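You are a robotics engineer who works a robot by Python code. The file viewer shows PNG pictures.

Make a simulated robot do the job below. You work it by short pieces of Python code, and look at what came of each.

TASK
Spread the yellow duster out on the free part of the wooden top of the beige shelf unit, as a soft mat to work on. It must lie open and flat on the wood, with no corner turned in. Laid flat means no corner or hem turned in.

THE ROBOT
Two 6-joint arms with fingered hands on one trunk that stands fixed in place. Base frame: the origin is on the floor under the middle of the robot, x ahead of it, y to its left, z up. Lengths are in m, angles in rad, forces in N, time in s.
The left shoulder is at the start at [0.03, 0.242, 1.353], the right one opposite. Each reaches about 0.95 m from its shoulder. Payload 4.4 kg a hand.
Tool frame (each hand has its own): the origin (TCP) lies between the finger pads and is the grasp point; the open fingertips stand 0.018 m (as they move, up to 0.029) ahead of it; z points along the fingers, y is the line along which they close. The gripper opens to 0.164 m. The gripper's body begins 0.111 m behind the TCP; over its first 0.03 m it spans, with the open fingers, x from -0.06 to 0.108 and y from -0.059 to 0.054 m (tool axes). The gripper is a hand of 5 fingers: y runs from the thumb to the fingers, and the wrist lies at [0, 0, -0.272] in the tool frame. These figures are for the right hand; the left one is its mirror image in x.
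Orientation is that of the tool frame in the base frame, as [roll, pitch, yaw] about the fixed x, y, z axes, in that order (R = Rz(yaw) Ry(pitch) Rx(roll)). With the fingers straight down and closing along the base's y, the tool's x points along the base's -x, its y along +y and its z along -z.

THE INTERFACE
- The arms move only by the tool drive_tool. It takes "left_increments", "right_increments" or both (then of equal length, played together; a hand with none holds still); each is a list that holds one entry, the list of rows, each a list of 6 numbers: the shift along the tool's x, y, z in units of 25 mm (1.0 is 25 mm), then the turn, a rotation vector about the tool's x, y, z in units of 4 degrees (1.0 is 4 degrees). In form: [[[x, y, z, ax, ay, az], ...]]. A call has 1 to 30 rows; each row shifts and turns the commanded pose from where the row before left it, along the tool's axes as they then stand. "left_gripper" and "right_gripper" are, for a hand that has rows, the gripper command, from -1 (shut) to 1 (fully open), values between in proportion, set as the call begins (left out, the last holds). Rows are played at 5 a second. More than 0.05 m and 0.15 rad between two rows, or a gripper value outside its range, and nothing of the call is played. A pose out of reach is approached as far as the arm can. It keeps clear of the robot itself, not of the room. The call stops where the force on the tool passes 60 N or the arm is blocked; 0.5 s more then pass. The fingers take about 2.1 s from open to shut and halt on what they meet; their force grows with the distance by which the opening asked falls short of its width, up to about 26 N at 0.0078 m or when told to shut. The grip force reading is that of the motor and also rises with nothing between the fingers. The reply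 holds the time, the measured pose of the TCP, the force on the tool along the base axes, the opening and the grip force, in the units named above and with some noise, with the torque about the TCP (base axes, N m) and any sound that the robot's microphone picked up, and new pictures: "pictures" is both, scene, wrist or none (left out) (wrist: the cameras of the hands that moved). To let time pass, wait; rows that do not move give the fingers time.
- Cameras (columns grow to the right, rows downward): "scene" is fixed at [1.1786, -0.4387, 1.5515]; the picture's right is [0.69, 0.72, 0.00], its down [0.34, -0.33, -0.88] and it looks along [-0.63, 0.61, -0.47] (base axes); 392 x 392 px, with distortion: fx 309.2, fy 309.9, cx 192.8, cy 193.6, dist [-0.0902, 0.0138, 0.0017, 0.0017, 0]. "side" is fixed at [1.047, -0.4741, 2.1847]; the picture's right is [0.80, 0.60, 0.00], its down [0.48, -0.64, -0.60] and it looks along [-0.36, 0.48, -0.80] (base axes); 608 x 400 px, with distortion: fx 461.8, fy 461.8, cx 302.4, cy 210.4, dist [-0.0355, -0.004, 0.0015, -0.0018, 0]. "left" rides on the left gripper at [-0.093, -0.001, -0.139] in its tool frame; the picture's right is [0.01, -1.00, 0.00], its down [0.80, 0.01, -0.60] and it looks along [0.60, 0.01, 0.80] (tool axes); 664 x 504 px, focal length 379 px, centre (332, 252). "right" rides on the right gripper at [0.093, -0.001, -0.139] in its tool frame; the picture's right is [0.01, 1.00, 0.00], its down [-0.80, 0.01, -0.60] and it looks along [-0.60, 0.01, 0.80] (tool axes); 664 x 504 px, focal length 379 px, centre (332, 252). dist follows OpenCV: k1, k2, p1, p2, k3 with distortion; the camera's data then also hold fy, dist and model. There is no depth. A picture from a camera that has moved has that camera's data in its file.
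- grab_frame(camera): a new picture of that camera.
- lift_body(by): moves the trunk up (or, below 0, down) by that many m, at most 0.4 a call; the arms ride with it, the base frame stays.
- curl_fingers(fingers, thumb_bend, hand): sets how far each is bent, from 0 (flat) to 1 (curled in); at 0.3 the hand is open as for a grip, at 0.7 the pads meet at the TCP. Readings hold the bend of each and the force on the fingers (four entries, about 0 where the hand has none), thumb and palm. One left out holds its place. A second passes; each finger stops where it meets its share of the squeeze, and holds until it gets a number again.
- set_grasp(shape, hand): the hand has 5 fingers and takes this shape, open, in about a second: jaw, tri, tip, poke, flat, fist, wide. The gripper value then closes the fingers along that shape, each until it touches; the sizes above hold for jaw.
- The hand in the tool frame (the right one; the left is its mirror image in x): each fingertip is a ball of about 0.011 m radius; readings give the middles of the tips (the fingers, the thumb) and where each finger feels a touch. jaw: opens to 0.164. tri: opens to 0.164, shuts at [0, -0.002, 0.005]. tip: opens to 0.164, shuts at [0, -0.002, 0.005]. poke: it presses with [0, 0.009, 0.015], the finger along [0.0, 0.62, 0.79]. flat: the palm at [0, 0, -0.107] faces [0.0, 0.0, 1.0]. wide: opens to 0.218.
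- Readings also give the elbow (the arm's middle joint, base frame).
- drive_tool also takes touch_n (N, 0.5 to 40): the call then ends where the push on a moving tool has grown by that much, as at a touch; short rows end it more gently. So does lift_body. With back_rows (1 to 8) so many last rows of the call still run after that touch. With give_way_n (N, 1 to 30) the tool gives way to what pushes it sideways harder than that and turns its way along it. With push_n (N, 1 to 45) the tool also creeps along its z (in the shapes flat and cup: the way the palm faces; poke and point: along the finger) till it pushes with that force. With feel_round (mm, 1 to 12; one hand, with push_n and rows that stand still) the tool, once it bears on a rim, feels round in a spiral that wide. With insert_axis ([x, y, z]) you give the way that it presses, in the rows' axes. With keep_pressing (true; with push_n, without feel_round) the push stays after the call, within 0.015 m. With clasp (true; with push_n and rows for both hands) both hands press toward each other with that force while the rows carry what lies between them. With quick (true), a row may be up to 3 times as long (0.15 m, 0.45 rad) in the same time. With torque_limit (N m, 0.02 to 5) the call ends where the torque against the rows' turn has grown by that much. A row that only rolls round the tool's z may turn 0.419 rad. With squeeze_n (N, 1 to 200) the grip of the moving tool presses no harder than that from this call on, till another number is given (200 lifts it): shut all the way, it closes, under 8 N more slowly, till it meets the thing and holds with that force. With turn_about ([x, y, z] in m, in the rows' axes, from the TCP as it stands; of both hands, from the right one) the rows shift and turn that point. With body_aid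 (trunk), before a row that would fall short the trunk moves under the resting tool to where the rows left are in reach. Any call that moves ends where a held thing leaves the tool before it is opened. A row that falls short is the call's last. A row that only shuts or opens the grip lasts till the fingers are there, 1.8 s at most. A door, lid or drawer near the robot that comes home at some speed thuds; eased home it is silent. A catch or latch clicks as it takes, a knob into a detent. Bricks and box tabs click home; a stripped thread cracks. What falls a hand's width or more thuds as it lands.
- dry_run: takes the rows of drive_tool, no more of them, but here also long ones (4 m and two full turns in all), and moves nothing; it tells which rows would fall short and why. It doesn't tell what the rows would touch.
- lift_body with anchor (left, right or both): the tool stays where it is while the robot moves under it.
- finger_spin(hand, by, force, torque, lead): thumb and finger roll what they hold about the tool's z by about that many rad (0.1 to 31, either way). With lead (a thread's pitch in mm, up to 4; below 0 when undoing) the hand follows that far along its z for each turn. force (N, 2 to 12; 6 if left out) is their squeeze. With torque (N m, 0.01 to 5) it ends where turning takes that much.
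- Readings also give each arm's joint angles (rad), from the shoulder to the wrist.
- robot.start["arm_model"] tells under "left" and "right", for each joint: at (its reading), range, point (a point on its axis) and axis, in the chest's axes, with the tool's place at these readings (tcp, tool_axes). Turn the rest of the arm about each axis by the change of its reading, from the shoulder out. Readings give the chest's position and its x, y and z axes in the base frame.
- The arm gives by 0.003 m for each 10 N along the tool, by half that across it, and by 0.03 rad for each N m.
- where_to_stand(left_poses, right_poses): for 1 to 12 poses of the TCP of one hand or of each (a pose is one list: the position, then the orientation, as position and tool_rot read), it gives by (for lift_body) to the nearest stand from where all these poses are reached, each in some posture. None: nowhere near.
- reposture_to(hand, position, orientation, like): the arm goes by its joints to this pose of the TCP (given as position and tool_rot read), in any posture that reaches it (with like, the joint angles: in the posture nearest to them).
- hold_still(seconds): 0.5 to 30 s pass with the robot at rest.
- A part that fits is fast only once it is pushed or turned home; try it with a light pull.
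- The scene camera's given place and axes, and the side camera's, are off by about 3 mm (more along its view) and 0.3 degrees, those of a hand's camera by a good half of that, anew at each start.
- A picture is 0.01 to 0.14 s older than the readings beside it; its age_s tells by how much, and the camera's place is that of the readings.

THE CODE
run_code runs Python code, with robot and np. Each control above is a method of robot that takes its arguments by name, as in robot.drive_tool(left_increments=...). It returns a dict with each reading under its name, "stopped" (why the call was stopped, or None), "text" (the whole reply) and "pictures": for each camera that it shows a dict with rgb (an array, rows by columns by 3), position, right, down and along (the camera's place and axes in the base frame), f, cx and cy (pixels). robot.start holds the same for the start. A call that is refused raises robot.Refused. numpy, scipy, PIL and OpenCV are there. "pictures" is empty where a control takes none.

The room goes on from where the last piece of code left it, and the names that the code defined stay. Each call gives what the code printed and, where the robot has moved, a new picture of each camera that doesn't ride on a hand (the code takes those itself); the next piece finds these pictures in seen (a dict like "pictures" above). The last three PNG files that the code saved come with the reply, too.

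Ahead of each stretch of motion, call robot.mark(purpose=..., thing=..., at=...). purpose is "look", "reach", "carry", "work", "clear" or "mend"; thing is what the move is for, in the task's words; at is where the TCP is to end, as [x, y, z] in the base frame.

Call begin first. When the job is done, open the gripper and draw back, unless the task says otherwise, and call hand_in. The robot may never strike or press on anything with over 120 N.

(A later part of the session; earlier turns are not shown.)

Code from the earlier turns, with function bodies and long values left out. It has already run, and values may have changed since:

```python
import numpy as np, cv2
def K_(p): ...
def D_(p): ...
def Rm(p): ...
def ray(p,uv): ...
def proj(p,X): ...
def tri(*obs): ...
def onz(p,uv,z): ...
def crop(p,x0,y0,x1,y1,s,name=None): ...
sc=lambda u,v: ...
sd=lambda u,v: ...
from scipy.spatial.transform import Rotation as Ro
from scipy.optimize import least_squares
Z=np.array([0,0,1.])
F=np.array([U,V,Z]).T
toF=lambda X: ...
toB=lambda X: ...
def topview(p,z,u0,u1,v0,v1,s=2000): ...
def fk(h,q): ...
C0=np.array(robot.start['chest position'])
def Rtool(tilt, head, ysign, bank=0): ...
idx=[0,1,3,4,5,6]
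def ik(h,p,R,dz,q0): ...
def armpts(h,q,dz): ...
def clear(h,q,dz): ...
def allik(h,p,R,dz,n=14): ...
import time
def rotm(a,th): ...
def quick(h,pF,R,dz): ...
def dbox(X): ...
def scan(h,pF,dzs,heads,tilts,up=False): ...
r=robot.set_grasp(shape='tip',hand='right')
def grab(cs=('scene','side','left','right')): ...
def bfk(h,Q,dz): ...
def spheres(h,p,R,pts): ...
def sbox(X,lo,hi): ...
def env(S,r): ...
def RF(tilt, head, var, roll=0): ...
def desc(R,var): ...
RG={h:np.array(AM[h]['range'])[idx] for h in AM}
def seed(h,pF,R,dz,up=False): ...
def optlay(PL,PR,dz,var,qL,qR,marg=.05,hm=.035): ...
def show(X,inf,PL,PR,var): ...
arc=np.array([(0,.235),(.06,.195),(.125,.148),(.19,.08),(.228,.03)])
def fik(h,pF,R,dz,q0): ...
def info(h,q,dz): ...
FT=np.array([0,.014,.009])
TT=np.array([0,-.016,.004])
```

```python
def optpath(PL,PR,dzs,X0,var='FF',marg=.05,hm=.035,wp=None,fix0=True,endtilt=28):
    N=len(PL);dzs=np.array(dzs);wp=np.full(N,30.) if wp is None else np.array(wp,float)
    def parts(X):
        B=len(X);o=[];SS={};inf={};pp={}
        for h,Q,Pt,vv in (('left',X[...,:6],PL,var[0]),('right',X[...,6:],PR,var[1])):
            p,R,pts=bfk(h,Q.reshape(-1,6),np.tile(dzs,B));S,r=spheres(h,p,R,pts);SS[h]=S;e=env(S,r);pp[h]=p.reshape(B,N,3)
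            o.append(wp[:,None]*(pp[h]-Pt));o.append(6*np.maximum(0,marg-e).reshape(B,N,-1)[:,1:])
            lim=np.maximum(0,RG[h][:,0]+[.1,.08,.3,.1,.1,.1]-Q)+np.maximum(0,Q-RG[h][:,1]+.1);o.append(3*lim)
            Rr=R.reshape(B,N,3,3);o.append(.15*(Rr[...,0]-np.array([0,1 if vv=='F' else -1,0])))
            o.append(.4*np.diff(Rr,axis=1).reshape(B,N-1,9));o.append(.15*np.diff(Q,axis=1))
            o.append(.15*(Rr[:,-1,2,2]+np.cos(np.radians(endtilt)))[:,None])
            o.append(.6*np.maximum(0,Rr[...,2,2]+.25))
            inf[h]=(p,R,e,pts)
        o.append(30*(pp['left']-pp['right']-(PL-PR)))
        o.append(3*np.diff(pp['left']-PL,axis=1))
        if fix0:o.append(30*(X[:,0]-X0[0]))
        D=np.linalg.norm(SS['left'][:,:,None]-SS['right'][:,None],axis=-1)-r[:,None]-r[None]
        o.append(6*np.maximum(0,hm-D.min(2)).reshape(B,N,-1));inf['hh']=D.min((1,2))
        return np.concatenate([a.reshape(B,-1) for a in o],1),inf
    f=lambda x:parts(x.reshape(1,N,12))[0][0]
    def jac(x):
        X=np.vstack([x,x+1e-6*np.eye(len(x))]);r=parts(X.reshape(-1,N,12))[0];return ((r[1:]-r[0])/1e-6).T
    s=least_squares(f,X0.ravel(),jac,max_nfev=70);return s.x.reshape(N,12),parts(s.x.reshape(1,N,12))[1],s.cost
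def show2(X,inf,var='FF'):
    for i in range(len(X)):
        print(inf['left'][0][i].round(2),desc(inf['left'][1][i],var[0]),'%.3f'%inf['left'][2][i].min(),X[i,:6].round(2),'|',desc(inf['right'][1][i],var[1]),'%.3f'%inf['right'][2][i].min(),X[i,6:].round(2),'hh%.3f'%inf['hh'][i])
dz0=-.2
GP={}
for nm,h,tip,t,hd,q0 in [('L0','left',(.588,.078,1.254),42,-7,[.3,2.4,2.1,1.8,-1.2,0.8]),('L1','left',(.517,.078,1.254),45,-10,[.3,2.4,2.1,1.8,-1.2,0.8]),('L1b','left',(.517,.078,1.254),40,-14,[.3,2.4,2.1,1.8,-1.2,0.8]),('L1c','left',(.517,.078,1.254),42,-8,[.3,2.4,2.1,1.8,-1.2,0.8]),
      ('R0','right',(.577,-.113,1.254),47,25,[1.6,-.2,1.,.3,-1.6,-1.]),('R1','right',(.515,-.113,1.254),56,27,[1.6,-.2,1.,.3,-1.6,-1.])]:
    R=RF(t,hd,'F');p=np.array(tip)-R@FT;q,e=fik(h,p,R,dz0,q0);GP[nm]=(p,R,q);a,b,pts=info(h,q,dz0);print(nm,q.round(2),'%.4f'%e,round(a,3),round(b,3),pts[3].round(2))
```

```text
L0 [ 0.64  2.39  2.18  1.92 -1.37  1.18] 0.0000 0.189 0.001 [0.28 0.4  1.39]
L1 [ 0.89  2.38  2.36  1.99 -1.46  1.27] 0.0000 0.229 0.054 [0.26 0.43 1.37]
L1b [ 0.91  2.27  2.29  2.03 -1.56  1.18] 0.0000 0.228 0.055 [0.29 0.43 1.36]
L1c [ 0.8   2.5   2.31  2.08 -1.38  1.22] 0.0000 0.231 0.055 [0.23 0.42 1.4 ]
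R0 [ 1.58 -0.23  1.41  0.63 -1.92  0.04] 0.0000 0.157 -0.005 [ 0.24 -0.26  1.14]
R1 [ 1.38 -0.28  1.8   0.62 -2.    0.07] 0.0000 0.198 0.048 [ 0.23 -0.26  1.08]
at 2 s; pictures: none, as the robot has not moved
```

```python
for nm,h,tip,t,hd,q0 in [('R1','right',(.513,-.113,1.254),60,32,[1.6,-.2,1.,.3,-1.6,-1.])]:
    R=RF(t,hd,'F');p=np.array(tip)-R@FT;q,e=fik(h,p,R,dz0,q0);GP[nm]=(p,R,q);print(q.round(2),p)
pL1,pR1=GP['L1'][0],GP['R1'][0];print(pL1,pR1)
def mk(dzc,dzl):
    up=dzc-dz0
    car=[pL1+[0,0,up],(.53,.02,1.49),(.56,-.04,1.49),(.59,-.10,1.49),(.62,-.17,1.48),(.65,-.24,1.47),(.68,-.30,1.42),(.70,-.32,1.33),(.72,-.32,1.22)]
    PL=np.array(car+[(.73-a,-.32,.857+b) for a,b in arc]);PR=PL+[0,-.182,0];PR[0]=pR1+[0,0,up]
    dzs=[dzc]*9+[dzl]*5
    XL=optlay(PL[9:],PR[9:],dzl,'FF',[.94,-.227,1.275,-.93,-1.67,.92],[.98,.07,1.03,.665,-.915,-.497])[0]
    x0=np.r_[GP['L1'][2],GP['R1'][2]]
    X0=np.vstack([x0+(XL[0]-x0)*s for s in np.linspace(0,1,10)[:-1]]+[XL])
    return PL,PR,dzs,X0
for dzc,dzl in [(.05,-.07),(0,0)]:
    PL,PR,dzs,X0=mk(dzc,dzl)
    X,inf,c=optpath(PL,PR,dzs,X0,wp=[30]+[2]*8+[30]*5);print(dzc,dzl,c);show2(X,inf)
```

```text
[ 1.32 -0.25  1.82  0.72 -1.92  0.02] [ 0.50045378 -0.12083975  1.24637564]
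[0.50098362 0.08082412 1.25046447] [ 0.50045378 -0.12083975  1.24637564]
0.05 -0.07 0.22254601449895206
[0.5  0.08 1.5 ] [ 45. -10.  -0.] 0.256 [ 0.89  2.38  2.36  1.99 -1.46  1.27] | [60. 32.  0.] 0.235 [ 1.32 -0.25  1.82  0.72 -1.92  0.02] hh0.079
[0.53 0.03 1.49] [ 48. -26. -12.] 0.236 [ 0.96  1.93  2.37  1.74 -1.61  1.39] | [61. 26. -0.] 0.221 [ 1.3  -0.22  1.77  0.64 -1.85 -0.02] hh0.076
[ 0.56 -0.03  1.49] [ 51. -36. -21.] 0.216 [ 1.02  1.5   2.31  1.48 -1.81  1.38] | [62. 21. -1.] 0.223 [ 1.3  -0.12  1.67  0.65 -1.75 -0.05] hh0.089
[ 0.6  -0.1   1.49] [ 53. -43. -26.] 0.126 [ 1.05  1.17  2.2   1.23 -1.91  1.27] | [63. 17. -2.] 0.241 [ 1.32 -0.02  1.53  0.68 -1.62 -0.11] hh0.098
[ 0.63 -0.17  1.48] [ 56. -48. -31.] 0.050 [ 1.07  0.88  2.05  0.95 -1.91  1.11] | [65. 14. -3.] 0.272 [ 1.34  0.08  1.33  0.74 -1.45 -0.21] hh0.107
[ 0.67 -0.25  1.48] [ 54. -48. -33.] 0.040 [ 1.18  0.6   1.78  0.64 -1.92  0.92] | [67. 11. -3.] 0.318 [ 1.42  0.16  1.02  0.82 -1.26 -0.38] hh0.104
[ 0.7  -0.32  1.43] [ 50. -29. -23.] 0.037 [ 1.26  0.24  1.53 -0.   -1.92  0.77] | [69.  8. -4.] 0.316 [ 1.43  0.21  0.75  0.93 -1.07 -0.6 ] hh0.064
[ 0.71 -0.33  1.33] [ 53. -16. -16.] 0.046 [ 1.08  0.03  1.51 -0.39 -1.76  0.77] | [69.  9. -4.] 0.267 [ 1.31  0.17  0.7   1.   -0.95 -0.78] hh0.042
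[ 0.72 -0.32  1.22] [ 53.  -8. -13.] 0.048 [ 0.91 -0.06  1.43 -0.59 -1.58  0.86] | [70.  9. -5.] 0.224 [ 1.23  0.1   0.52  1.12 -0.77 -1.05] hh0.033
[ 0.73 -0.32  1.09] [ 57.  -1. -11.] 0.029 [ 0.9  -0.1   1.34 -0.74 -1.51  0.95] | [71.  9. -5.] 0.196 [ 1.28  0.09  0.38  1.23 -0.7  -1.18] hh0.022
[ 0.67 -0.32  1.05] [ 46.  -2. -11.] 0.052 [ 0.86 -0.16  1.43 -0.66 -1.68  0.91] | [63. 12. -3.] 0.163 [ 1.06  0.12  0.78  0.98 -0.96 -0.91] hh0.034
[ 0.61 -0.32  1.  ] [ 36.  -3. -11.] 0.052 [ 0.8  -0.24  1.49 -0.61 -1.8   0.9 ] | [55. 13. -2.] 0.125 [ 0.9   0.14  1.05  0.84 -1.16 -0.77] hh0.035
[ 0.54 -0.32  0.94] [ 25.  -5. -13.] 0.052 [ 0.69 -0.32  1.5  -0.56 -1.84  0.93] | [46. 14. -0.] 0.066 [ 0.76  0.15  1.2   0.73 -1.31 -0.73] hh0.035
[ 0.5  -0.32  0.89] [ 16. -11. -18.] 0.020 [ 0.64 -0.31  1.47 -0.43 -1.87  0.98] | [38. 15.  1.] 0.026 [ 0.71  0.14  1.21  0.63 -1.4  -0.72] hh0.035
0 0 0.20392378441583386
[0.5  0.08 1.45] [ 45. -10.  -0.] 0.208 [ 0.89  2.38  2.36  1.99 -1.46  1.27] | [60. 32.  0.] 0.187 [ 1.32 -0.25  1.82  0.72 -1.92  0.02] hh0.079
[0.53 0.03 1.48] [ 48. -31. -18.] 0.231 [ 1.04  1.93  2.25  1.81 -1.63  1.32] | [61. 24. -1.] 0.217 [ 1.43 -0.16  1.7   0.69 -1.85  0.07] hh0.085
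[ 0.56 -0.03  1.49] [ 50. -43. -29.] 0.183 [ 1.14  1.49  2.15  1.58 -1.83  1.35] | [61. 19. -1.] 0.220 [ 1.44 -0.07  1.6   0.67 -1.77  0.04] hh0.098
[ 0.59 -0.1   1.49] [ 51. -52. -38.] 0.110 [ 1.18  1.2   2.02  1.39 -1.91  1.31] | [61. 14. -2.] 0.238 [ 1.45  0.01  1.46  0.67 -1.67 -0.01] hh0.108
[ 0.63 -0.17  1.48] [ 51. -59. -47.] 0.050 [ 1.21  0.95  1.84  1.19 -1.91  1.21] | [62. 10. -2.] 0.265 [ 1.47  0.09  1.28  0.68 -1.54 -0.1 ] hh0.112
[ 0.66 -0.24  1.47] [ 49. -64. -54.] 0.047 [ 1.31  0.72  1.57  0.99 -1.91  1.09] | [63.  6. -3.] 0.305 [ 1.52  0.16  1.03  0.71 -1.37 -0.22] hh0.112
[ 0.69 -0.31  1.42] [ 40. -63. -56.] 0.049 [ 1.39  0.52  1.28  0.72 -1.91  0.98] | [63.  3. -3.] 0.294 [ 1.51  0.18  0.8   0.72 -1.18 -0.37] hh0.104
[ 0.71 -0.33  1.33] [ 27. -55. -53.] 0.049 [ 1.42  0.39  1.    0.48 -1.91  0.91] | [63.  1. -4.] 0.251 [ 1.42  0.14  0.7   0.71 -1.03 -0.47] hh0.088
[ 0.73 -0.33  1.22] [ 16. -32. -35.] 0.049 [ 1.43  0.29  0.69  0.26 -1.83  0.89] | [62. -0. -4.] 0.207 [ 1.31  0.07  0.62  0.69 -0.86 -0.56] hh0.066
[ 0.73 -0.32  1.09] [13.  8.  1.] 0.049 [ 1.42  0.19  0.36  0.09 -1.6   0.95] | [62. -3. -6.] 0.191 [ 1.21 -0.    0.46  0.72 -0.61 -0.72] hh0.044
[ 0.67 -0.32  1.05] [17. 44. 32.] 0.032 [ 1.4   0.07  0.33 -0.04 -1.69  1.11] | [60.  3. -4.] 0.167 [ 0.96  0.04  0.83  0.72 -0.84 -0.73] hh0.030
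[ 0.6  -0.32  1.01] [21. 38. 24.] 0.036 [ 1.08 -0.09  0.86 -0.28 -1.89  1.19] | [56.  7. -2.] 0.123 [ 0.78  0.08  1.04  0.75 -0.99 -0.77] hh0.026
[ 0.54 -0.32  0.94] [12. 49. 35.] 0.051 [ 0.92 -0.15  0.97 -0.2  -1.89  1.22] | [48.  8. -1.] 0.064 [ 0.65  0.09  1.15  0.68 -1.11 -0.76] hh0.033
[ 0.5  -0.32  0.89] [ 7. 77. 63.] 0.031 [ 0.84 -0.17  0.97 -0.12 -1.85  1.24] | [39.  9. -0.] 0.024 [ 0.62  0.09  1.14  0.57 -1.2  -0.74] hh0.034
at 2 s; pictures: none, as the robot has not moved
```

```python
ST={'r':r}
def pose(h,r=None):
    r=r or ST['r'];return toF(np.array(r[h+'_position'])),F.T@Ro.from_euler('xyz',r[h+'_tool_rot']).as_matrix()
def qof(h,r=None): return np.array((r or ST['r'])[h+'_joint angles'])[idx]
def dzof(r=None): return (r or ST['r'])['chest position'][2]-C0[2]
def rows_from(p0,R0,poses):
    rows=[]
    for p,R in poses:
        rows.append(np.r_[R0.T@(p-p0)/.025,Ro.from_matrix(R0.T@R).as_rotvec()/np.radians(4)].tolist());p0,R0=p,R
    return rows
def tips(h,r=None):
    r=r or ST['r'];p,R=pose(h,r);return p+np.array(r[h+'_fingertips'])@R.T
def rep(r,hs=('left','right')):
    ST['r']=r;print('t',r['t'],'stopped',r['stopped'],'dz %.3f'%dzof())
    for h in hs:
        p,R=pose(h);print(h,p.round(4),desc(R,'F'),'q',qof(h).round(2),'F',r[h+'_wrist_force'],'open',r[h+'_opening'],'grip',r[h+'_grip_force'],'bend',r[h+'_bend'],'ff',r[h+'_finger forces'])
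ease=lambda n:(lambda s:s*s*(3-2*s))(np.arange(1,n+1)/n)
HV={}
for h,tip,t,hd,q0 in [('left',(.588,.078,1.254+.24),42,-7,GP['L0'][2]),('right',(.577,-.113,1.254+.24),48,30,GP['R0'][2])]:
    R=RF(t,hd,'F');p=np.array(tip)-R@FT;q,e=fik(h,p,R,0,q0);HV[h]=(p,R,q);print(h,p.round(3),q.round(2),e)
    Q=qof(h)+np.linspace(0,1,9)[:,None]*(q-qof(h));pp,RR,pts=bfk(h,Q,0);S,rr=spheres(h,pp,RR,pts);HV[h+'S']=S
    d=pp-pp[0];ax=d[-1]/np.linalg.norm(d[-1]);dev=np.linalg.norm(d-np.outer(np.clip(d@ax,0,np.linalg.norm(d[-1])),ax),axis=1)
    for i in range(9): print('  ',pp[i].round(3),desc(RR[i],'F'),'env %.2f dev %.2f'%(env(S,rr)[i].min(),dev[i]))
gap=lambda A,B:(np.linalg.norm(A[:,None]-B[None],axis=-1)-rr[:,None]-rr[None]).min()
print([round(gap(a,HV['rightS'][0]),2) for a in HV['leftS']],[round(gap(a,HV['leftS'][-1]),2) for a in HV['rightS']])
```

```text
left [0.572 0.08  1.491] [ 0.59  2.54  2.06  2.06 -1.31  1.05] 2.011785372827326e-05
code11:33: RuntimeWarning: invalid value encountered in arccos
  z=R[:,2];t=np.degrees(np.arccos(-z[2]));hd=np.degrees(np.arctan2(z[1],z[0]))
numpy/linalg/_linalg.py:2431: RuntimeWarning: invalid value encountered in det
  r = _umath_linalg.det(a, signature=signature)
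Traceback (most recent call last):
  File "code17", line 24, in <module>
    for i in range(9): print('  ',pp[i].round(3),desc(RR[i],'F'),'env %.2f dev %.2f'%(env(S,rr)[i].min(),dev[i]))
                                                 ~~~~^^^^^^^^^^^
  File "code11", line 34, in desc
    return np.round([t,hd,np.degrees(Ro.from_matrix(RF(t,hd,var).T@R).as_rotvec()[2])])
                                     ~~~~~~~~~~~~~~^^^^^^^^^^^^^^^^^^
numpy.linalg.LinAlgError: SVD did not converge
at 2 s; pictures: none, as the robot has not moved
```

```python
def desc(R,var='F'):
    z=R[:,2];t=np.degrees(np.arccos(np.clip(-z[2],-1,1)));hd=np.degrees(np.arctan2(z[1],z[0]))
    return np.round([t,hd,np.degrees(Ro.from_matrix(RF(t,hd,var).T@R).as_rotvec()[2])])
for h,tip,t,hd,q0 in [('left',(.588,.078,1.254+.235),42,-10,GP['L0'][2]),('right',(.577,-.113,1.254+.235),48,30,GP['R0'][2])]:
    R=RF(t,hd,'F');p=np.array(tip)-R@FT;q,e=fik(h,p,R,0,q0);HV[h]=(p,R,q);print(h,p.round(3),q.round(2),e)
    Q=qof(h)+np.linspace(0,1,9)[:,None]*(q-qof(h));pp,RR,pts=bfk(h,Q,0);S,rr=spheres(h,pp,RR,pts);HV[h+'S']=S
    d=pp-pp[0];ax=d[-1]/np.linalg.norm(d[-1]);dev=np.linalg.norm(d-np.outer(np.clip(d@ax,0,np.linalg.norm(d[-1])),ax),axis=1)
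    for i in range(9): print('  ',pp[i].round(3),desc(RR[i],'F'),'env %.2f dev %.2f'%(env(S,rr)[i].min(),dev[i]))
gap=lambda A,B:(np.linalg.norm(A[:,None]-B[None],axis=-1)-rr[:,None]-rr[None]).min()
print([round(float(gap(a,HV['rightS'][0])),2) for a in HV['leftS']],[round(float(gap(a,HV['leftS'][-1])),2) for a in HV['rightS']])
def pl(p,R): return toB(p).tolist()+Ro.from_matrix(F@R).as_euler('xyz').tolist()
print(robot.where_to_stand(left_poses=[pl(*GP['L0'][:2]),pl(*GP['L1'][:2])],right_poses=[pl(*GP['R0'][:2]),pl(*GP['R1'][:2])])['text'])
```

```text
left [0.572 0.081 1.486] [ 0.65  2.45  2.08  2.01 -1.35  1.03] 2.0014904435512335e-05
   [0.432 0.088 1.37 ] [  0. -13. -64.] env 0.16 dev 0.00
   [ 0.399 -0.036  1.409] [  28. -103. -172.] env 0.18 dev 0.13
   [ 0.392 -0.128  1.499] [ 55. -98. 167.] env 0.24 dev 0.25
   [ 0.426 -0.17   1.603] [ 78. -88. 142.] env 0.31 dev 0.31
   [ 0.496 -0.16   1.68 ] [ 93. -72. 111.] env 0.32 dev 0.32
   [ 0.575 -0.111  1.7  ] [ 96. -52.  75.] env 0.32 dev 0.29
   [ 0.629 -0.044  1.657] [ 86. -34.  42.] env 0.33 dev 0.22
   [0.631 0.022 1.573] [ 66. -20.  17.] env 0.30 dev 0.12
   [0.572 0.081 1.486] [ 42. -10.  -0.] env 0.24 dev 0.00
right [ 0.563 -0.121  1.485] [ 1.66 -0.15  1.3   0.79 -1.86  0.  ] 1.5094837807320859e-05
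   [ 0.435 -0.523  1.374] [  0. -47. -98.] env 0.32 dev 0.00
   [ 0.48  -0.492  1.385] [  6. -15. -63.] env 0.29 dev 0.03
   [ 0.519 -0.453  1.396] [ 12.  -9. -53.] env 0.27 dev 0.06
   [ 0.552 -0.406  1.408] [ 18.  -3. -43.] env 0.25 dev 0.08
   [ 0.575 -0.353  1.421] [ 24.   4. -34.] env 0.23 dev 0.08
   [ 0.588 -0.296  1.435] [ 30.  10. -25.] env 0.23 dev 0.08
   [ 0.591 -0.237  1.451] [ 36.  17. -17.] env 0.22 dev 0.06
   [ 0.583 -0.178  1.467] [42. 24. -8.] env 0.22 dev 0.04
   [ 0.563 -0.121  1.485] [48. 30. -0.] env 0.23 dev 0.00
[0.39, 0.31, 0.26, 0.24, 0.29, 0.34, 0.37, 0.38, 0.39] [0.39, 0.38, 0.35, 0.3, 0.25, 0.2, 0.15, 0.1, 0.06]
by: None
at 2 s; pictures: scene, side
```

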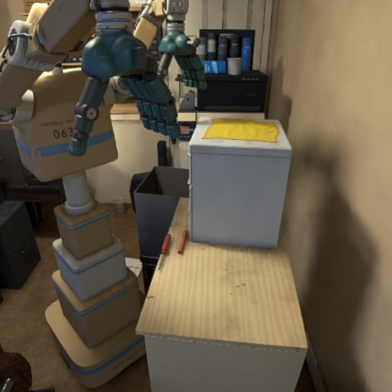

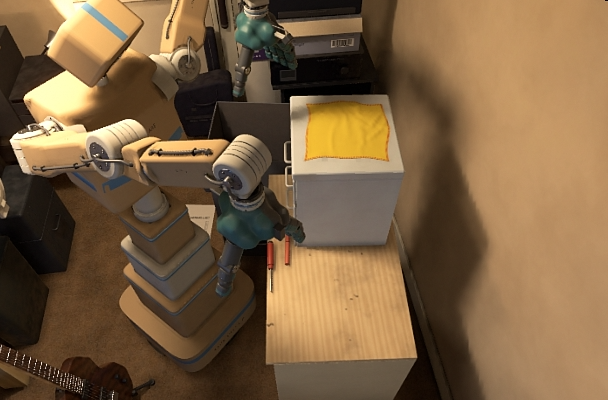

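```python
def wts(h,p,R): return robot.where_to_stand(**{h+'_poses':[pl(p,R)]})['text']
for k,h in [('L0','left'),('L1','left'),('R0','right'),('R1','right')]: print(k,wts(h,*GP[k][:2]))
for h in ['left','right']: print('hover',h,wts(h,*HV[h][:2]))
PL,PR,dzs,X0=mk(.11,-.07)
X,inf,c=optpath(PL,PR,dzs,X0,wp=[30]+[2]*8+[30]*5);show2(X,inf)
for i in range(len(X)): print(i,wts('left',inf['left'][0][i],inf['left'][1][i]),wts('right',inf['right'][0][i],inf['right'][1][i]))
```

```text
L0 by: -0.2
L1 by: -0.2
R0 by: None
R1 by: -0.3
hover left by: 0.0
hover right by: None
[0.5  0.08 1.56] [ 45. -10.  -0.] 0.315 [ 0.89  2.38  2.36  1.99 -1.46  1.27] | [60. 32.  0.] 0.263 [ 1.32 -0.25  1.82  0.72 -1.92  0.02] hh0.079
[0.53 0.02 1.49] [ 42. -24. -12.] 0.247 [ 0.84  1.89  2.42  1.71 -1.59  1.44] | [60. 27.  1.] 0.228 [ 1.16 -0.3   1.81  0.56 -1.86 -0.12] hh0.075
[ 0.56 -0.04  1.49] [ 46. -35. -21.] 0.239 [ 0.9   1.47  2.36  1.46 -1.8   1.43] | [60. 22.  0.] 0.227 [ 1.17 -0.2   1.72  0.57 -1.76 -0.13] hh0.085
[ 0.6  -0.1   1.49] [ 49. -43. -28.] 0.153 [ 0.93  1.14  2.25  1.2  -1.91  1.31] | [61. 17. -0.] 0.243 [ 1.2  -0.09  1.59  0.61 -1.63 -0.16] hh0.093
[ 0.63 -0.17  1.48] [ 52. -48. -33.] 0.070 [ 0.95  0.85  2.11  0.93 -1.91  1.14] | [62. 14. -1.] 0.268 [ 1.22  0.02  1.4   0.67 -1.48 -0.23] hh0.101
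[ 0.66 -0.24  1.47] [ 52. -48. -35.] 0.046 [ 1.03  0.57  1.9   0.62 -1.91  0.96] | [63. 11. -2.] 0.311 [ 1.29  0.11  1.14  0.75 -1.3  -0.36] hh0.098
[ 0.69 -0.31  1.43] [ 47. -35. -27.] 0.043 [ 1.1   0.26  1.65  0.12 -1.91  0.8 ] | [64.  8. -3.] 0.307 [ 1.31  0.16  0.88  0.83 -1.12 -0.55] hh0.069
[ 0.7  -0.32  1.33] [ 48. -22. -21.] 0.049 [ 0.97  0.07  1.57 -0.24 -1.74  0.77] | [65.  8. -4.] 0.259 [ 1.23  0.12  0.73  0.89 -0.95 -0.74] hh0.048
[ 0.72 -0.32  1.22] [ 50. -12. -15.] 0.054 [ 0.81 -0.06  1.45 -0.51 -1.51  0.86] | [66.  6. -6.] 0.212 [ 1.18  0.06  0.5   1.02 -0.71 -1.03] hh0.033
[ 0.73 -0.32  1.09] [ 57.  -2. -11.] 0.026 [ 0.91 -0.09  1.35 -0.71 -1.52  0.94] | [69.  8. -6.] 0.198 [ 1.29  0.08  0.39  1.15 -0.72 -1.13] hh0.021
[ 0.67 -0.32  1.05] [ 46.  -4. -12.] 0.048 [ 0.86 -0.15  1.45 -0.64 -1.68  0.9 ] | [61. 12. -4.] 0.165 [ 1.08  0.12  0.78  0.93 -0.98 -0.88] hh0.032
[ 0.61 -0.32  1.01] [ 35.  -6. -12.] 0.049 [ 0.79 -0.23  1.51 -0.59 -1.8   0.88] | [53. 13. -1.] 0.127 [ 0.91  0.14  1.05  0.79 -1.19 -0.73] hh0.034
[ 0.54 -0.32  0.94] [ 25.  -8. -15.] 0.049 [ 0.68 -0.32  1.53 -0.55 -1.83  0.9 ] | [44. 13.  1.] 0.068 [ 0.77  0.14  1.19  0.7  -1.33 -0.69] hh0.034
[ 0.5  -0.32  0.89] [ 16. -15. -21.] 0.020 [ 0.62 -0.32  1.5  -0.42 -1.86  0.95] | [36. 14.  3.] 0.028 [ 0.72  0.13  1.21  0.6  -1.42 -0.67] hh0.034
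0 by: 0.1 by: 0.0
1 by: 0.1 by: 0.0
2 by: 0.1 by: 0.0
3 by: 0.1 by: 0.1
4 by: 0.1 by: 0.1
5 by: 0.0 by: 0.1
6 by: 0.1 by: None
7 by: 0.1 by: None
8 by: 0.0 by: None
9 by: -0.1 by: None
10 by: -0.1 by: -0.3
11 by: None by: -0.3
12 by: None by: -0.3
13 by: None by: -0.3
at 2 s; pictures: scene, side
```

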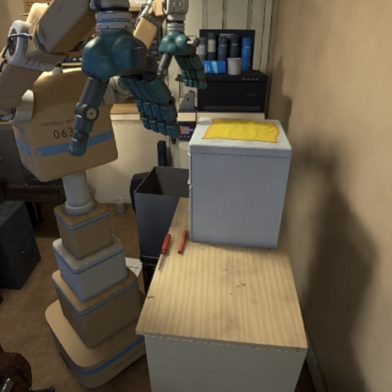

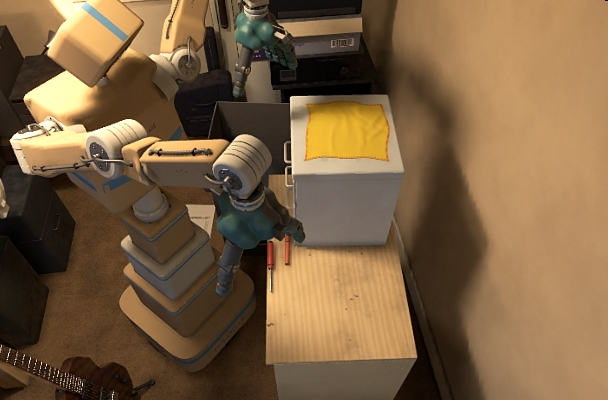

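```python
def dry(h,poses):
    r_=robot.dry_run(**{h+'_increments':[rows_from(*pose(h),poses)]});return r_['text']
eq=lambda p,R,dz:(p-dz*Z,R)
Q=qof('right')+ease(12)[:,None]*(HV['right'][2]-qof('right'));pp,RR,_=bfk('right',Q,0)
print(dry('right',list(zip(pp,RR))+[eq(*GP['R0'][:2],-.2),eq(*GP['R1'][:2],-.2)]))
print('--- right lay')
print(dry('right',[eq(inf['right'][0][i],inf['right'][1][i],dzs[i]) for i in range(5,14)]))
My=np.diag([1,-1,1.]);Mx=np.diag([-1,1,1.])
def mir(p,R): return toF(My@(toB(p)-[0,.0008,0])+[0,.0008,0]),F.T@My@F@R@Mx
print('--- left lay mirrored')
print(dry('right',[mir(*eq(inf['left'][0][i],inf['left'][1][i],dzs[i])) for i in range(7,14)]))
```

```text
right hand would fall short: row 10, 11, 12, 13, 14 (row 10: the arm would meet the robot's body; short by 0.028 m and 0.07 rad; the last pose is in reach with the trunk moved by -0.05 m; with body_aid the robot looks for a place from which the rows are in reach)
right fingertips at the last pose, as now bent (base frame): [[0.437, 0.283, 1.523], [0.464, 0.273, 1.523], [0.491, 0.264, 1.523], [0.518, 0.255, 1.523], [0.446, 0.177, 1.361]]
--- right lay
right hand would fall short: row 1, 2, 3, 4, 5, 6, 7, 8, 9 (row 1: joint 3 at its end (1 is at the shoulder); short by 0.204 m and 1.047 rad; another posture of the arm reaches the last pose; with body_aid the robot looks for a place from which the rows are in reach)
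right fingertips at the last pose, as now bent (base frame): [[0.72, 0.011, 1.009], [0.743, -0.007, 1.008], [0.764, -0.025, 1.007], [0.787, -0.043, 1.007], [0.654, -0.134, 0.898]]
--- left lay mirrored
right hand would fall short: row 1, 2, 3, 4, 5, 6, 7 (row 1: joint 3, 5 at its end (1 is at the shoulder); short by 0.176 m and 2.269 rad; no clear posture reaches the last pose from here; it does with the tool turned by [0.175, 0.192, 0.035] rad about the base axes; with body_aid the robot looks for a place from which the rows are in reach)
right fingertips at the last pose, as now bent (base frame): [[0.682, -0.103, 0.98], [0.662, -0.123, 0.977], [0.643, -0.143, 0.974], [0.623, -0.164, 0.971], [0.525, -0.002, 0.929]]
at 2 s; pictures: scene, side
```

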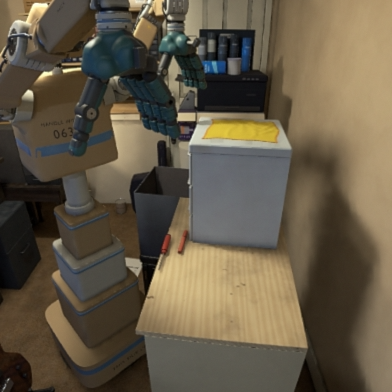

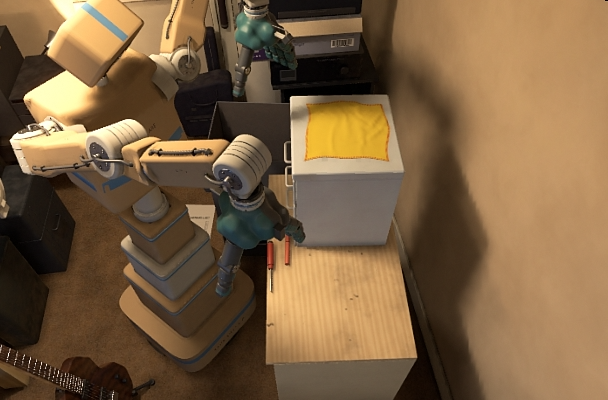

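```python
import re
def dryq(h,Q,dz=0):
    pp,RR,_=bfk(h,np.array(Q),dz);return dry(h,list(zip(pp,RR))).split('\n')[0]
t0=time.time()
q00=qof('right')
for q4 in [.8,1.6]:
  for q1 in [.5,.7,.9,1.1,1.3,1.5,1.7]:
    a=np.array([q1,.25,q4,.4,-1.5,-.8]);Q=list(q00+np.linspace(0,1,9)[1:,None]*(a-q00))
    q2s=np.linspace(.1,-.4,21);Q+=[np.r_[q1,x,a[2:]] for x in q2s]
    s=dryq('right',Q);m=re.search(r'\(row (\d+): ([^;]*);',s)
    print(q4,q1,(round(q2s[int(m[1])-9],3) if int(m[1])>8 else 'early',m[2]) if m else s)
print(time.time()-t0)
```

```text
0.8 0.5 (np.float64(-0.175), "the arm would meet the robot's body")
0.8 0.7 (np.float64(-0.2), "the arm would meet the robot's body")
0.8 0.9 (np.float64(-0.225), "the arm would meet the robot's body")
0.8 1.1 (np.float64(-0.225), "the arm would meet the robot's body")
0.8 1.3 (np.float64(-0.2), "the arm would meet the robot's body")
0.8 1.5 (np.float64(-0.175), "the arm would meet the robot's body")
0.8 1.7 (np.float64(-0.1), "the arm would meet the robot's body")
1.6 0.5 (np.float64(-0.175), "the arm would meet the robot's body")
1.6 0.7 (np.float64(-0.2), "the arm would meet the robot's body")
1.6 0.9 (np.float64(-0.225), "the arm would meet the robot's body")
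1.6 1.1 (np.float64(-0.2), "the arm would meet the robot's body")
1.6 1.3 (np.float64(-0.2), "the arm would meet the robot's body")
1.6 1.5 (np.float64(-0.15), "the arm would meet the robot's body")
1.6 1.7 (np.float64(-0.1), "the arm would meet the robot's body")
13.719879865646362
at 2 s; pictures: scene, side
```

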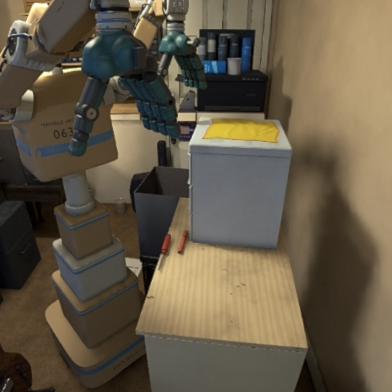

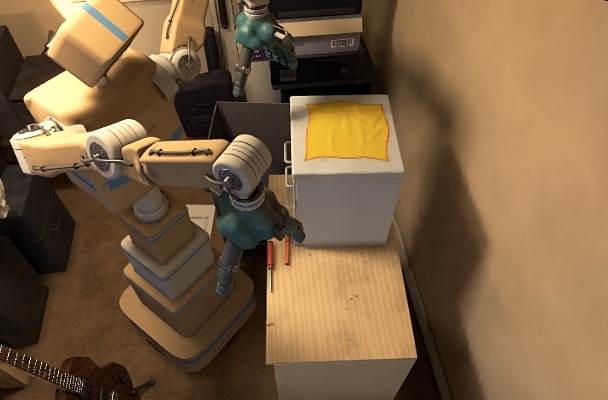

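```python
q2min=lambda q1:np.interp(q1,[.3,.5,.7,.9,1.1,1.3,1.5,1.7,1.9],[-.1,-.13,-.16,-.18,-.17,-.155,-.11,-.055,0.])
for dz in [-.2,-.25,-.3,-.35]:
  print('dz',dz)
  for tip in [(.577,-.115,1.254),(.513,-.115,1.254)]:
   for t in [45,50,55,60,70]:
    row=''
    for hd in [20,25,30,35,40,45,50]:
        R=RF(t,hd,'F')
        q,e=fik('right',np.array(tip)-R@FT,R,dz,[1.6,-.2,1.,.3,-1.6,-1.])
        ok=e<1e-3 and q[1]>q2min(q[0]) and q[4]>-1.97 and q[2]>.25
        row+=' |%d'%hd+(' %+.2f/%+.2f'%(q[1]-q2min(q[0]),q[4]))+('*' if ok else ' ')
    print(' R',tip[0],t,row)
  for tip in [(.588,.078,1.254),(.517,.078,1.254)]:
   row=''
   for t in [35,40,45,50,55]:
    g=[]
    for hd in range(-45,11,2):
        R=RF(t,hd,'F')
        q,e=fik('left',np.array(tip)-R@FT,R,dz,[.3,2.4,2.1,1.8,-1.2,0.8])
        if e<1e-3 and 1.85<q[1]<2.5 and q[2]<2.47 and abs(q[4])<1.95: g.append(hd)
    row+=' t%d:%s'%(t,(g[0],g[-1]) if g else '-')
   print(' L',tip[0],row)
```

```text
dz -0.2
 R 0.577 45  |20 -0.17/-1.96  |25 -0.14/-1.93  |30 -0.11/-1.91  |35 -0.08/-1.88  |40 -0.06/-1.86  |45 -0.04/-1.84  |50 -0.02/-1.83 
 R 0.577 50  |20 -0.18/-1.92  |25 -0.14/-1.89  |30 -0.10/-1.87  |35 -0.07/-1.84  |40 -0.04/-1.82  |45 -0.02/-1.80  |50 -0.00/-1.79 
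 R 0.577 55  |20 -0.20/-1.88  |25 -0.15/-1.85  |30 -0.11/-1.82  |35 -0.07/-1.79  |40 -0.04/-1.77  |45 -0.01/-1.75  |50 +0.01/-1.73*
 R 0.577 60  |20 -0.22/-1.83  |25 -0.17/-1.80  |30 -0.12/-1.77  |35 -0.07/-1.74  |40 -0.03/-1.71  |45 -0.00/-1.69  |50 +0.02/-1.68*
 R 0.577 70  |20 -0.31/-1.70  |25 -0.23/-1.68  |30 -0.16/-1.65  |35 -0.10/-1.62  |40 -0.05/-1.59  |45 -0.01/-1.57  |50 +0.03/-1.55*
 R 0.513 45  |20 -0.17/-2.14  |25 -0.13/-2.11  |30 -0.09/-2.08  |35 -0.06/-2.04  |40 -0.03/-2.02  |45 -0.01/-1.99  |50 +0.01/-1.98 
 R 0.513 50  |20 -0.19/-2.11  |25 -0.14/-2.07  |30 -0.09/-2.03  |35 -0.05/-2.00  |40 -0.02/-1.97  |45 +0.01/-1.94* |50 +0.03/-1.92*
 R 0.513 55  |20 -0.21/-2.07  |25 -0.15/-2.03  |30 -0.10/-1.99  |35 -0.05/-1.95  |40 -0.01/-1.91  |45 +0.02/-1.88* |50 +0.04/-1.86*
 R 0.513 60  |20 -0.25/-2.02  |25 -0.18/-1.98  |30 -0.11/-1.94  |35 -0.06/-1.89  |40 -0.01/-1.85  |45 +0.02/-1.82* |50 +0.05/-1.80*
 R 0.513 70  |20 -0.37/-1.89  |25 -0.27/-1.86  |30 -0.18/-1.82  |35 -0.11/-1.77  |40 -0.05/-1.73  |45 +0.00/-1.69* |50 +0.04/-1.67*
 L 0.588  t35:(-21, -7) t40:(-15, -5) t45:(-11, -3) t50:(-7, -3) t55:(-5, -1)
 L 0.517  t35:(-21, -11) t40:(-17, -9) t45:(-13, -9) t50:(-9, -7) t55:-
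dz -0.25
 R 0.577 45  |20 -0.13/-1.92  |25 -0.10/-1.90  |30 -0.07/-1.87  |35 -0.05/-1.85  |40 -0.03/-1.83  |45 -0.02/-1.82  |50 -0.01/-1.81 
 R 0.577 50  |20 -0.13/-1.90  |25 -0.09/-1.87  |30 -0.06/-1.84  |35 -0.04/-1.81  |40 -0.01/-1.79  |45 +0.00/-1.78* |50 +0.01/-1.77*
 R 0.577 55  |20 -0.14/-1.86  |25 -0.10/-1.83  |30 -0.06/-1.79  |35 -0.03/-1.77  |40 -0.00/-1.74  |45 +0.02/-1.72* |50 +0.03/-1.71*
 R 0.577 60  |20 -0.15/-1.82  |25 -0.10/-1.78  |30 -0.06/-1.75  |35 -0.03/-1.71  |40 +0.01/-1.69* |45 +0.03/-1.67* |50 +0.05/-1.66*
 R 0.577 70  |20 -0.20/-1.71  |25 -0.14/-1.67  |30 -0.09/-1.63  |35 -0.04/-1.60  |40 +0.00/-1.57* |45 +0.03/-1.54* |50 +0.06/-1.53*
 R 0.513 45  |20 -0.11/-2.10  |25 -0.07/-2.07  |30 -0.04/-2.04  |35 -0.01/-2.01  |40 +0.01/-1.98  |45 +0.03/-1.96* |50 +0.04/-1.95*
 R 0.513 50  |20 -0.11/-2.07  |25 -0.07/-2.03  |30 -0.03/-1.99  |35 -0.00/-1.96  |40 +0.03/-1.93* |45 +0.05/-1.91* |50 +0.06/-1.89*
 R 0.513 55  |20 -0.12/-2.03  |25 -0.08/-1.99  |30 -0.03/-1.95  |35 +0.01/-1.91* |40 +0.04/-1.87* |45 +0.06/-1.85* |50 +0.08/-1.83*
 R 0.513 60  |20 -0.14/-1.99  |25 -0.09/-1.94  |30 -0.04/-1.90  |35 +0.01/-1.85* |40 +0.04/-1.82* |45 +0.07/-1.79* |50 +0.09/-1.77*
 R 0.513 70  |20 -0.22/-1.89  |25 -0.14/-1.84  |30 -0.07/-1.79  |35 -0.01/-1.74  |40 +0.03/-1.69* |45 +0.07/-1.66* |50 +0.10/-1.63*
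 L 0.588  t35:(-39, -17) t40:(-27, -13) t45:(-19, -9) t50:(-15, -7) t55:(-11, -5)
 L 0.517  t35:(-35, -19) t40:(-25, -17) t45:(-21, -15) t50:(-19, -13) t55:(-15, -11)
dz -0.3
 R 0.577 45  |20 -0.09/-1.88  |25 -0.07/-1.86  |30 -0.05/-1.84  |35 -0.03/-1.82  |40 -0.01/-1.80  |45 +0.01/-1.79* |50 +0.02/-1.78*
 R 0.577 50  |20 -0.09/-1.86  |25 -0.06/-1.83  |30 -0.03/-1.80  |35 -0.01/-1.78  |40 +0.01/-1.76* |45 +0.02/-1.75* |50 +0.02/-1.74*
 R 0.577 55  |20 -0.09/-1.83  |25 -0.05/-1.79  |30 -0.02/-1.76  |35 +0.00/-1.74* |40 +0.02/-1.72* |45 +0.04/-1.70* |50 +0.05/-1.70*
 R 0.577 60  |20 -0.10/-1.79  |25 -0.06/-1.75  |30 -0.02/-1.72  |35 +0.01/-1.69* |40 +0.03/-1.66* |45 +0.05/-1.65* |50 +0.06/-1.64*
 R 0.577 70  |20 -0.13/-1.69  |25 -0.08/-1.65  |30 -0.03/-1.61  |35 +0.01/-1.57* |40 +0.04/-1.54* |45 +0.07/-1.52* |50 +0.08/-1.51*
 R 0.513 45  |20 -0.06/-2.06  |25 -0.03/-2.03  |30 -0.00/-2.00  |35 +0.02/-1.97  |40 +0.04/-1.95* |45 +0.05/-1.93* |50 +0.06/-1.92*
 R 0.513 50  |20 -0.05/-2.02  |25 -0.02/-1.99  |30 +0.01/-1.95* |35 +0.04/-1.92* |40 +0.06/-1.90* |45 +0.07/-1.88* |50 +0.08/-1.87*
 R 0.513 55  |20 -0.06/-1.99  |25 -0.02/-1.95  |30 +0.02/-1.91* |35 +0.05/-1.87* |40 +0.07/-1.84* |45 +0.09/-1.82* |50 +0.10/-1.81*
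 R 0.513 60  |20 -0.07/-1.95  |25 -0.02/-1.90  |30 +0.02/-1.86* |35 +0.06/-1.81* |40 +0.08/-1.78* |45 +0.11/-1.76* |50 +0.12/-1.74*
 R 0.513 70  |20 -0.11/-1.86  |25 -0.05/-1.80  |30 +0.00/-1.75* |35 +0.05/-1.70* |40 +0.09/-1.65* |45 +0.12/-1.62* |50 +0.14/-1.60*
 L 0.588  t35:(-45, -31) t40:(-41, -23) t45:(-35, -17) t50:(-23, -13) t55:(-19, -11)
 L 0.517  t35:(-45, -33) t40:(-43, -27) t45:(-33, -23) t50:(-29, -19) t55:(-23, -17)
dz -0.35
 R 0.577 45  |20 -0.03/-1.83  |25 -0.01/-1.81  |30 +0.01/-1.79* |35 +0.03/-1.77* |40 +0.05/-1.75* |45 +0.06/-1.72* |50 +0.07/-1.73 
 R 0.577 50  |20 -0.04/-1.81  |25 -0.02/-1.79  |30 +0.01/-1.76* |35 +0.03/-1.74* |40 +0.04/-1.73* |45 +0.06/-1.72* |50 +0.07/-1.70*
 R 0.577 55  |20 -0.05/-1.78  |25 -0.02/-1.75  |30 +0.00/-1.73* |35 +0.02/-1.70* |40 +0.04/-1.69* |45 +0.05/-1.68* |50 +0.07/-1.67*
 R 0.577 60  |20 -0.05/-1.75  |25 -0.02/-1.71  |30 +0.01/-1.68* |35 +0.03/-1.65* |40 +0.05/-1.64* |45 +0.07/-1.62* |50 +0.07/-1.62*
 R 0.577 70  |20 -0.07/-1.66  |25 -0.03/-1.61  |30 +0.01/-1.57* |35 +0.04/-1.54* |40 +0.07/-1.52* |45 +0.09/-1.50* |50 +0.10/-1.50*
 R 0.513 45  |20 -0.00/-2.01  |25 +0.02/-1.98  |30 +0.04/-1.96* |35 +0.06/-1.93* |40 +0.07/-1.92* |45 +0.08/-1.91* |50 +0.09/-1.90*
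 R 0.513 50  |20 -0.01/-1.98  |25 +0.02/-1.94* |30 +0.04/-1.91* |35 +0.06/-1.89* |40 +0.08/-1.87* |45 +0.09/-1.85* |50 +0.10/-1.85*
 R 0.513 55  |20 -0.01/-1.94  |25 +0.02/-1.90* |30 +0.05/-1.87* |35 +0.08/-1.84* |40 +0.10/-1.81* |45 +0.11/-1.79* |50 +0.12/-1.79*
 R 0.513 60  |20 -0.01/-1.90  |25 +0.03/-1.86* |30 +0.06/-1.82* |35 +0.09/-1.78* |40 +0.11/-1.75* |45 +0.13/-1.73* |50 +0.14/-1.72*
 R 0.513 70  |20 -0.03/-1.82  |25 +0.02/-1.76* |30 +0.06/-1.71* |35 +0.10/-1.66* |40 +0.13/-1.62* |45 +0.15/-1.59* |50 +0.16/-1.58*
 L 0.588  t35:- t40:(-45, -39) t45:(-45, -29) t50:(-41, -23) t55:(-33, -19)
 L 0.517  t35:- t40:(-45, -41) t45:(-41, -33) t50:(-45, -29) t55:(-35, -23)
at 2 s; pictures: none, as the robot has not moved
```

```python
def optpath(PL,PR,dzs,X0,var='FF',marg=.045,hm=.03,wp=None,fix0=True,endtilt=25,nfev=70,wx=.15):
    N=len(PL);dzs=np.array(dzs,float);wp=np.full(N,30.) if wp is None else np.array(wp,float)
    def parts(X):
        B=len(X);o=[];SS={};inf={};pp={}
        for h,Q,Pt,vv in (('left',X[...,:6],PL,var[0]),('right',X[...,6:],PR,var[1])):
            p,R,pts=bfk(h,Q.reshape(-1,6),np.tile(dzs,B));S,r=spheres(h,p,R,pts);SS[h]=S;e=env(S,r);pp[h]=p.reshape(B,N,3)
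            o.append(wp[:,None]*(pp[h]-Pt));o.append(6*np.maximum(0,marg-e).reshape(B,N,-1)[:,int(fix0):])
            lim=np.maximum(0,RG[h][:,0]+[.1,.08,.25,.1,.07,.1]-Q)+np.maximum(0,Q-RG[h][:,1]+.07);o.append(5*lim)
            o.append(15*np.maximum(0,q2min(Q[...,0])+.01-Q[...,1]))
            Rr=R.reshape(B,N,3,3);o.append(wx*(Rr[...,0]-np.array([0,1 if vv=='F' else -1,0])))
            o.append(.4*np.diff(Rr,axis=1).reshape(B,N-1,9));o.append(.15*np.diff(Q,axis=1))
            o.append(.15*(Rr[:,-1,2,2]+np.cos(np.radians(endtilt)))[:,None])
            o.append(.6*np.maximum(0,Rr[...,2,2]+.15))
            inf[h]=(p,R,e,pts)
        o.append(30*(pp['left']-pp['right']-(PL-PR)))
        o.append(3*np.diff(pp['left']-PL,axis=1))
        if fix0:o.append(30*(X[:,0]-X0[0]))
        D=np.linalg.norm(SS['left'][:,:,None]-SS['right'][:,None],axis=-1)-r[:,None]-r[None]
        o.append(6*np.maximum(0,hm-D.min(2)).reshape(B,N,-1));inf['hh']=D.min((1,2))
        return np.concatenate([a.reshape(B,-1) for a in o],1),inf
    f=lambda x:parts(x.reshape(1,N,12))[0][0]
    def jac(x):
        X=np.vstack([x,x+1e-6*np.eye(len(x))]);r=parts(X.reshape(-1,N,12))[0];return ((r[1:]-r[0])/1e-6).T
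    s=least_squares(f,X0.ravel(),jac,max_nfev=nfev);return s.x.reshape(N,12),parts(s.x.reshape(1,N,12))[1],s.cost
def laypts(u0,v0,th,sep=.185):
    c,s=np.cos(np.radians(th)),np.sin(np.radians(th));f=np.array([c,s,0]);l=np.array([-s,c,0])
    end=np.array([u0,v0,.857]);PL=np.array([end+f*(.228-a)+Z*b for a,b in arc]);return PL,PL-l*sep
x00=np.tile([1.0,-.1,1.,-.5,-1.6,.95,1.1,.1,.8,.8,-.9,-.8],(5,1));res=[]
for dz in [.03,-.03,-.1]:
  for u0,v0,th in [(.5,-.32,0),(.52,-.32,0),(.52,-.29,0),(.53,-.28,-10),(.54,-.27,-15),(.5,-.29,-10)]:
    PL,PR=laypts(u0,v0,th);X,inf,c=optpath(PL,PR,[dz]*5,x00,fix0=False,nfev=40);res.append((c,dz,u0,v0,th,X,inf));print(dz,u0,v0,th,round(c,3))
res.sort(key=lambda a:a[0])
for a in res[:3]: print(a[:5]);show2(a[5],a[6])
```

```text
0.03 0.5 -0.32 0 0.089
0.03 0.52 -0.32 0 0.125
0.03 0.52 -0.29 0 0.078
0.03 0.53 -0.28 -10 0.097
0.03 0.54 -0.27 -15 0.085
0.03 0.5 -0.29 -10 0.056
-0.03 0.5 -0.32 0 0.067
-0.03 0.52 -0.32 0 0.131
-0.03 0.52 -0.29 0 0.135
-0.03 0.53 -0.28 -10 0.084
-0.03 0.54 -0.27 -15 0.079
-0.03 0.5 -0.29 -10 0.096
-0.1 0.5 -0.32 0 0.173
-0.1 0.52 -0.32 0 0.138
-0.1 0.52 -0.29 0 0.301
-0.1 0.53 -0.28 -10 0.26
-0.1 0.54 -0.27 -15 0.262
-0.1 0.5 -0.29 -10 0.339
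(np.float64(0.05642225990693812), 0.03, 0.5, -0.29, -10)
[ 0.72 -0.33  1.09] [27. 20. 23.] 0.040 [ 1.33  0.06  0.46 -0.22 -1.58  0.86] | [60.  8. 24.] 0.210 [ 1.19  0.08  0.39  1.04 -0.76 -0.59] hh0.025
[ 0.67 -0.32  1.05] [32. 22. 25.] 0.033 [ 1.05 -0.08  0.89 -0.46 -1.74  0.84] | [56. 16. 28.] 0.175 [ 0.99  0.12  0.7   0.96 -1.   -0.5 ] hh0.022
[ 0.6  -0.31  1.01] [23. 26. 30.] 0.042 [ 0.92 -0.13  1.05 -0.39 -1.85  0.84] | [50. 18. 29.] 0.134 [ 0.8   0.12  0.98  0.85 -1.16 -0.42] hh0.026
[ 0.54 -0.3   0.94] [13. 48. 51.] 0.047 [ 0.81 -0.16  1.06 -0.26 -1.88  0.88] | [44. 19. 29.] 0.072 [ 0.63  0.12  1.13  0.76 -1.24 -0.44] hh0.030
[ 0.5  -0.29  0.89] [ 9. 88. 91.] 0.033 [ 0.77 -0.16  0.98 -0.14 -1.84  0.91] | [39. 21. 30.] 0.030 [ 0.56  0.11  1.15  0.69 -1.27 -0.45] hh0.034
(np.float64(0.06748487417574413), -0.03, 0.5, -0.32, 0)
[ 0.73 -0.32  1.09] [29. 27.  9.] 0.040 [ 1.48  0.08  0.31 -0.23 -1.63  1.22] | [66.  2. -7.] 0.201 [ 1.2   0.04  0.5   0.92 -0.65 -0.93] hh0.027
[ 0.67 -0.32  1.05] [32. 26.  7.] 0.026 [ 1.17 -0.05  0.84 -0.43 -1.85  1.21] | [64.  6. -6.] 0.163 [ 0.96  0.07  0.86  0.86 -0.85 -0.88] hh0.023
[ 0.6  -0.32  1.  ] [23. 22.  6.] 0.044 [ 0.99 -0.12  1.1  -0.36 -1.94  1.16] | [56.  7. -5.] 0.124 [ 0.8   0.09  1.1   0.73 -1.05 -0.76] hh0.030
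[ 0.54 -0.32  0.94] [11. 16.  2.] 0.049 [ 0.83 -0.16  1.22 -0.22 -1.94  1.17] | [48.  7. -4.] 0.064 [ 0.66  0.1   1.23  0.65 -1.18 -0.73] hh0.043
[ 0.5  -0.32  0.89] [ 2. 64. 51.] 0.032 [ 0.79 -0.16  1.16 -0.07 -1.92  1.21] | [40.  7. -3.] 0.024 [ 0.62  0.1   1.23  0.56 -1.26 -0.72] hh0.046
(np.float64(0.07760949825552071), 0.03, 0.52, -0.29, 0)
[ 0.75 -0.29  1.09] [16. 22. 22.] 0.044 [ 1.41  0.2   0.28  0.03 -1.55  0.8 ] | [68. -4. 13.] 0.163 [ 1.22 -0.07  0.28  0.97 -0.36 -0.66] hh0.026
[ 0.69 -0.29  1.05] [17. 50. 50.] 0.037 [ 1.37  0.1   0.28 -0.04 -1.65  0.88] | [63.  9. 21.] 0.167 [ 1.04  0.02  0.56  1.   -0.73 -0.64] hh0.022
[ 0.62 -0.29  1.  ] [26. 40. 41.] 0.033 [ 1.01 -0.09  0.86 -0.38 -1.85  0.9 ] | [58. 20. 29.] 0.126 [ 0.94  0.09  0.64  1.07 -0.97 -0.66] hh0.020
[ 0.56 -0.29  0.94] [18. 49. 50.] 0.045 [ 0.86 -0.15  0.96 -0.31 -1.85  0.93] | [50. 24. 32.] 0.067 [ 0.8   0.12  0.77  0.97 -1.09 -0.62] hh0.027
[ 0.52 -0.29  0.89] [13. 68. 68.] 0.036 [ 0.82 -0.16  0.9  -0.22 -1.8   0.97] | [43. 26. 36.] 0.025 [ 0.76  0.12  0.75  0.86 -1.14 -0.59] hh0.029
at 2 s; pictures: none, as the robot has not moved
```

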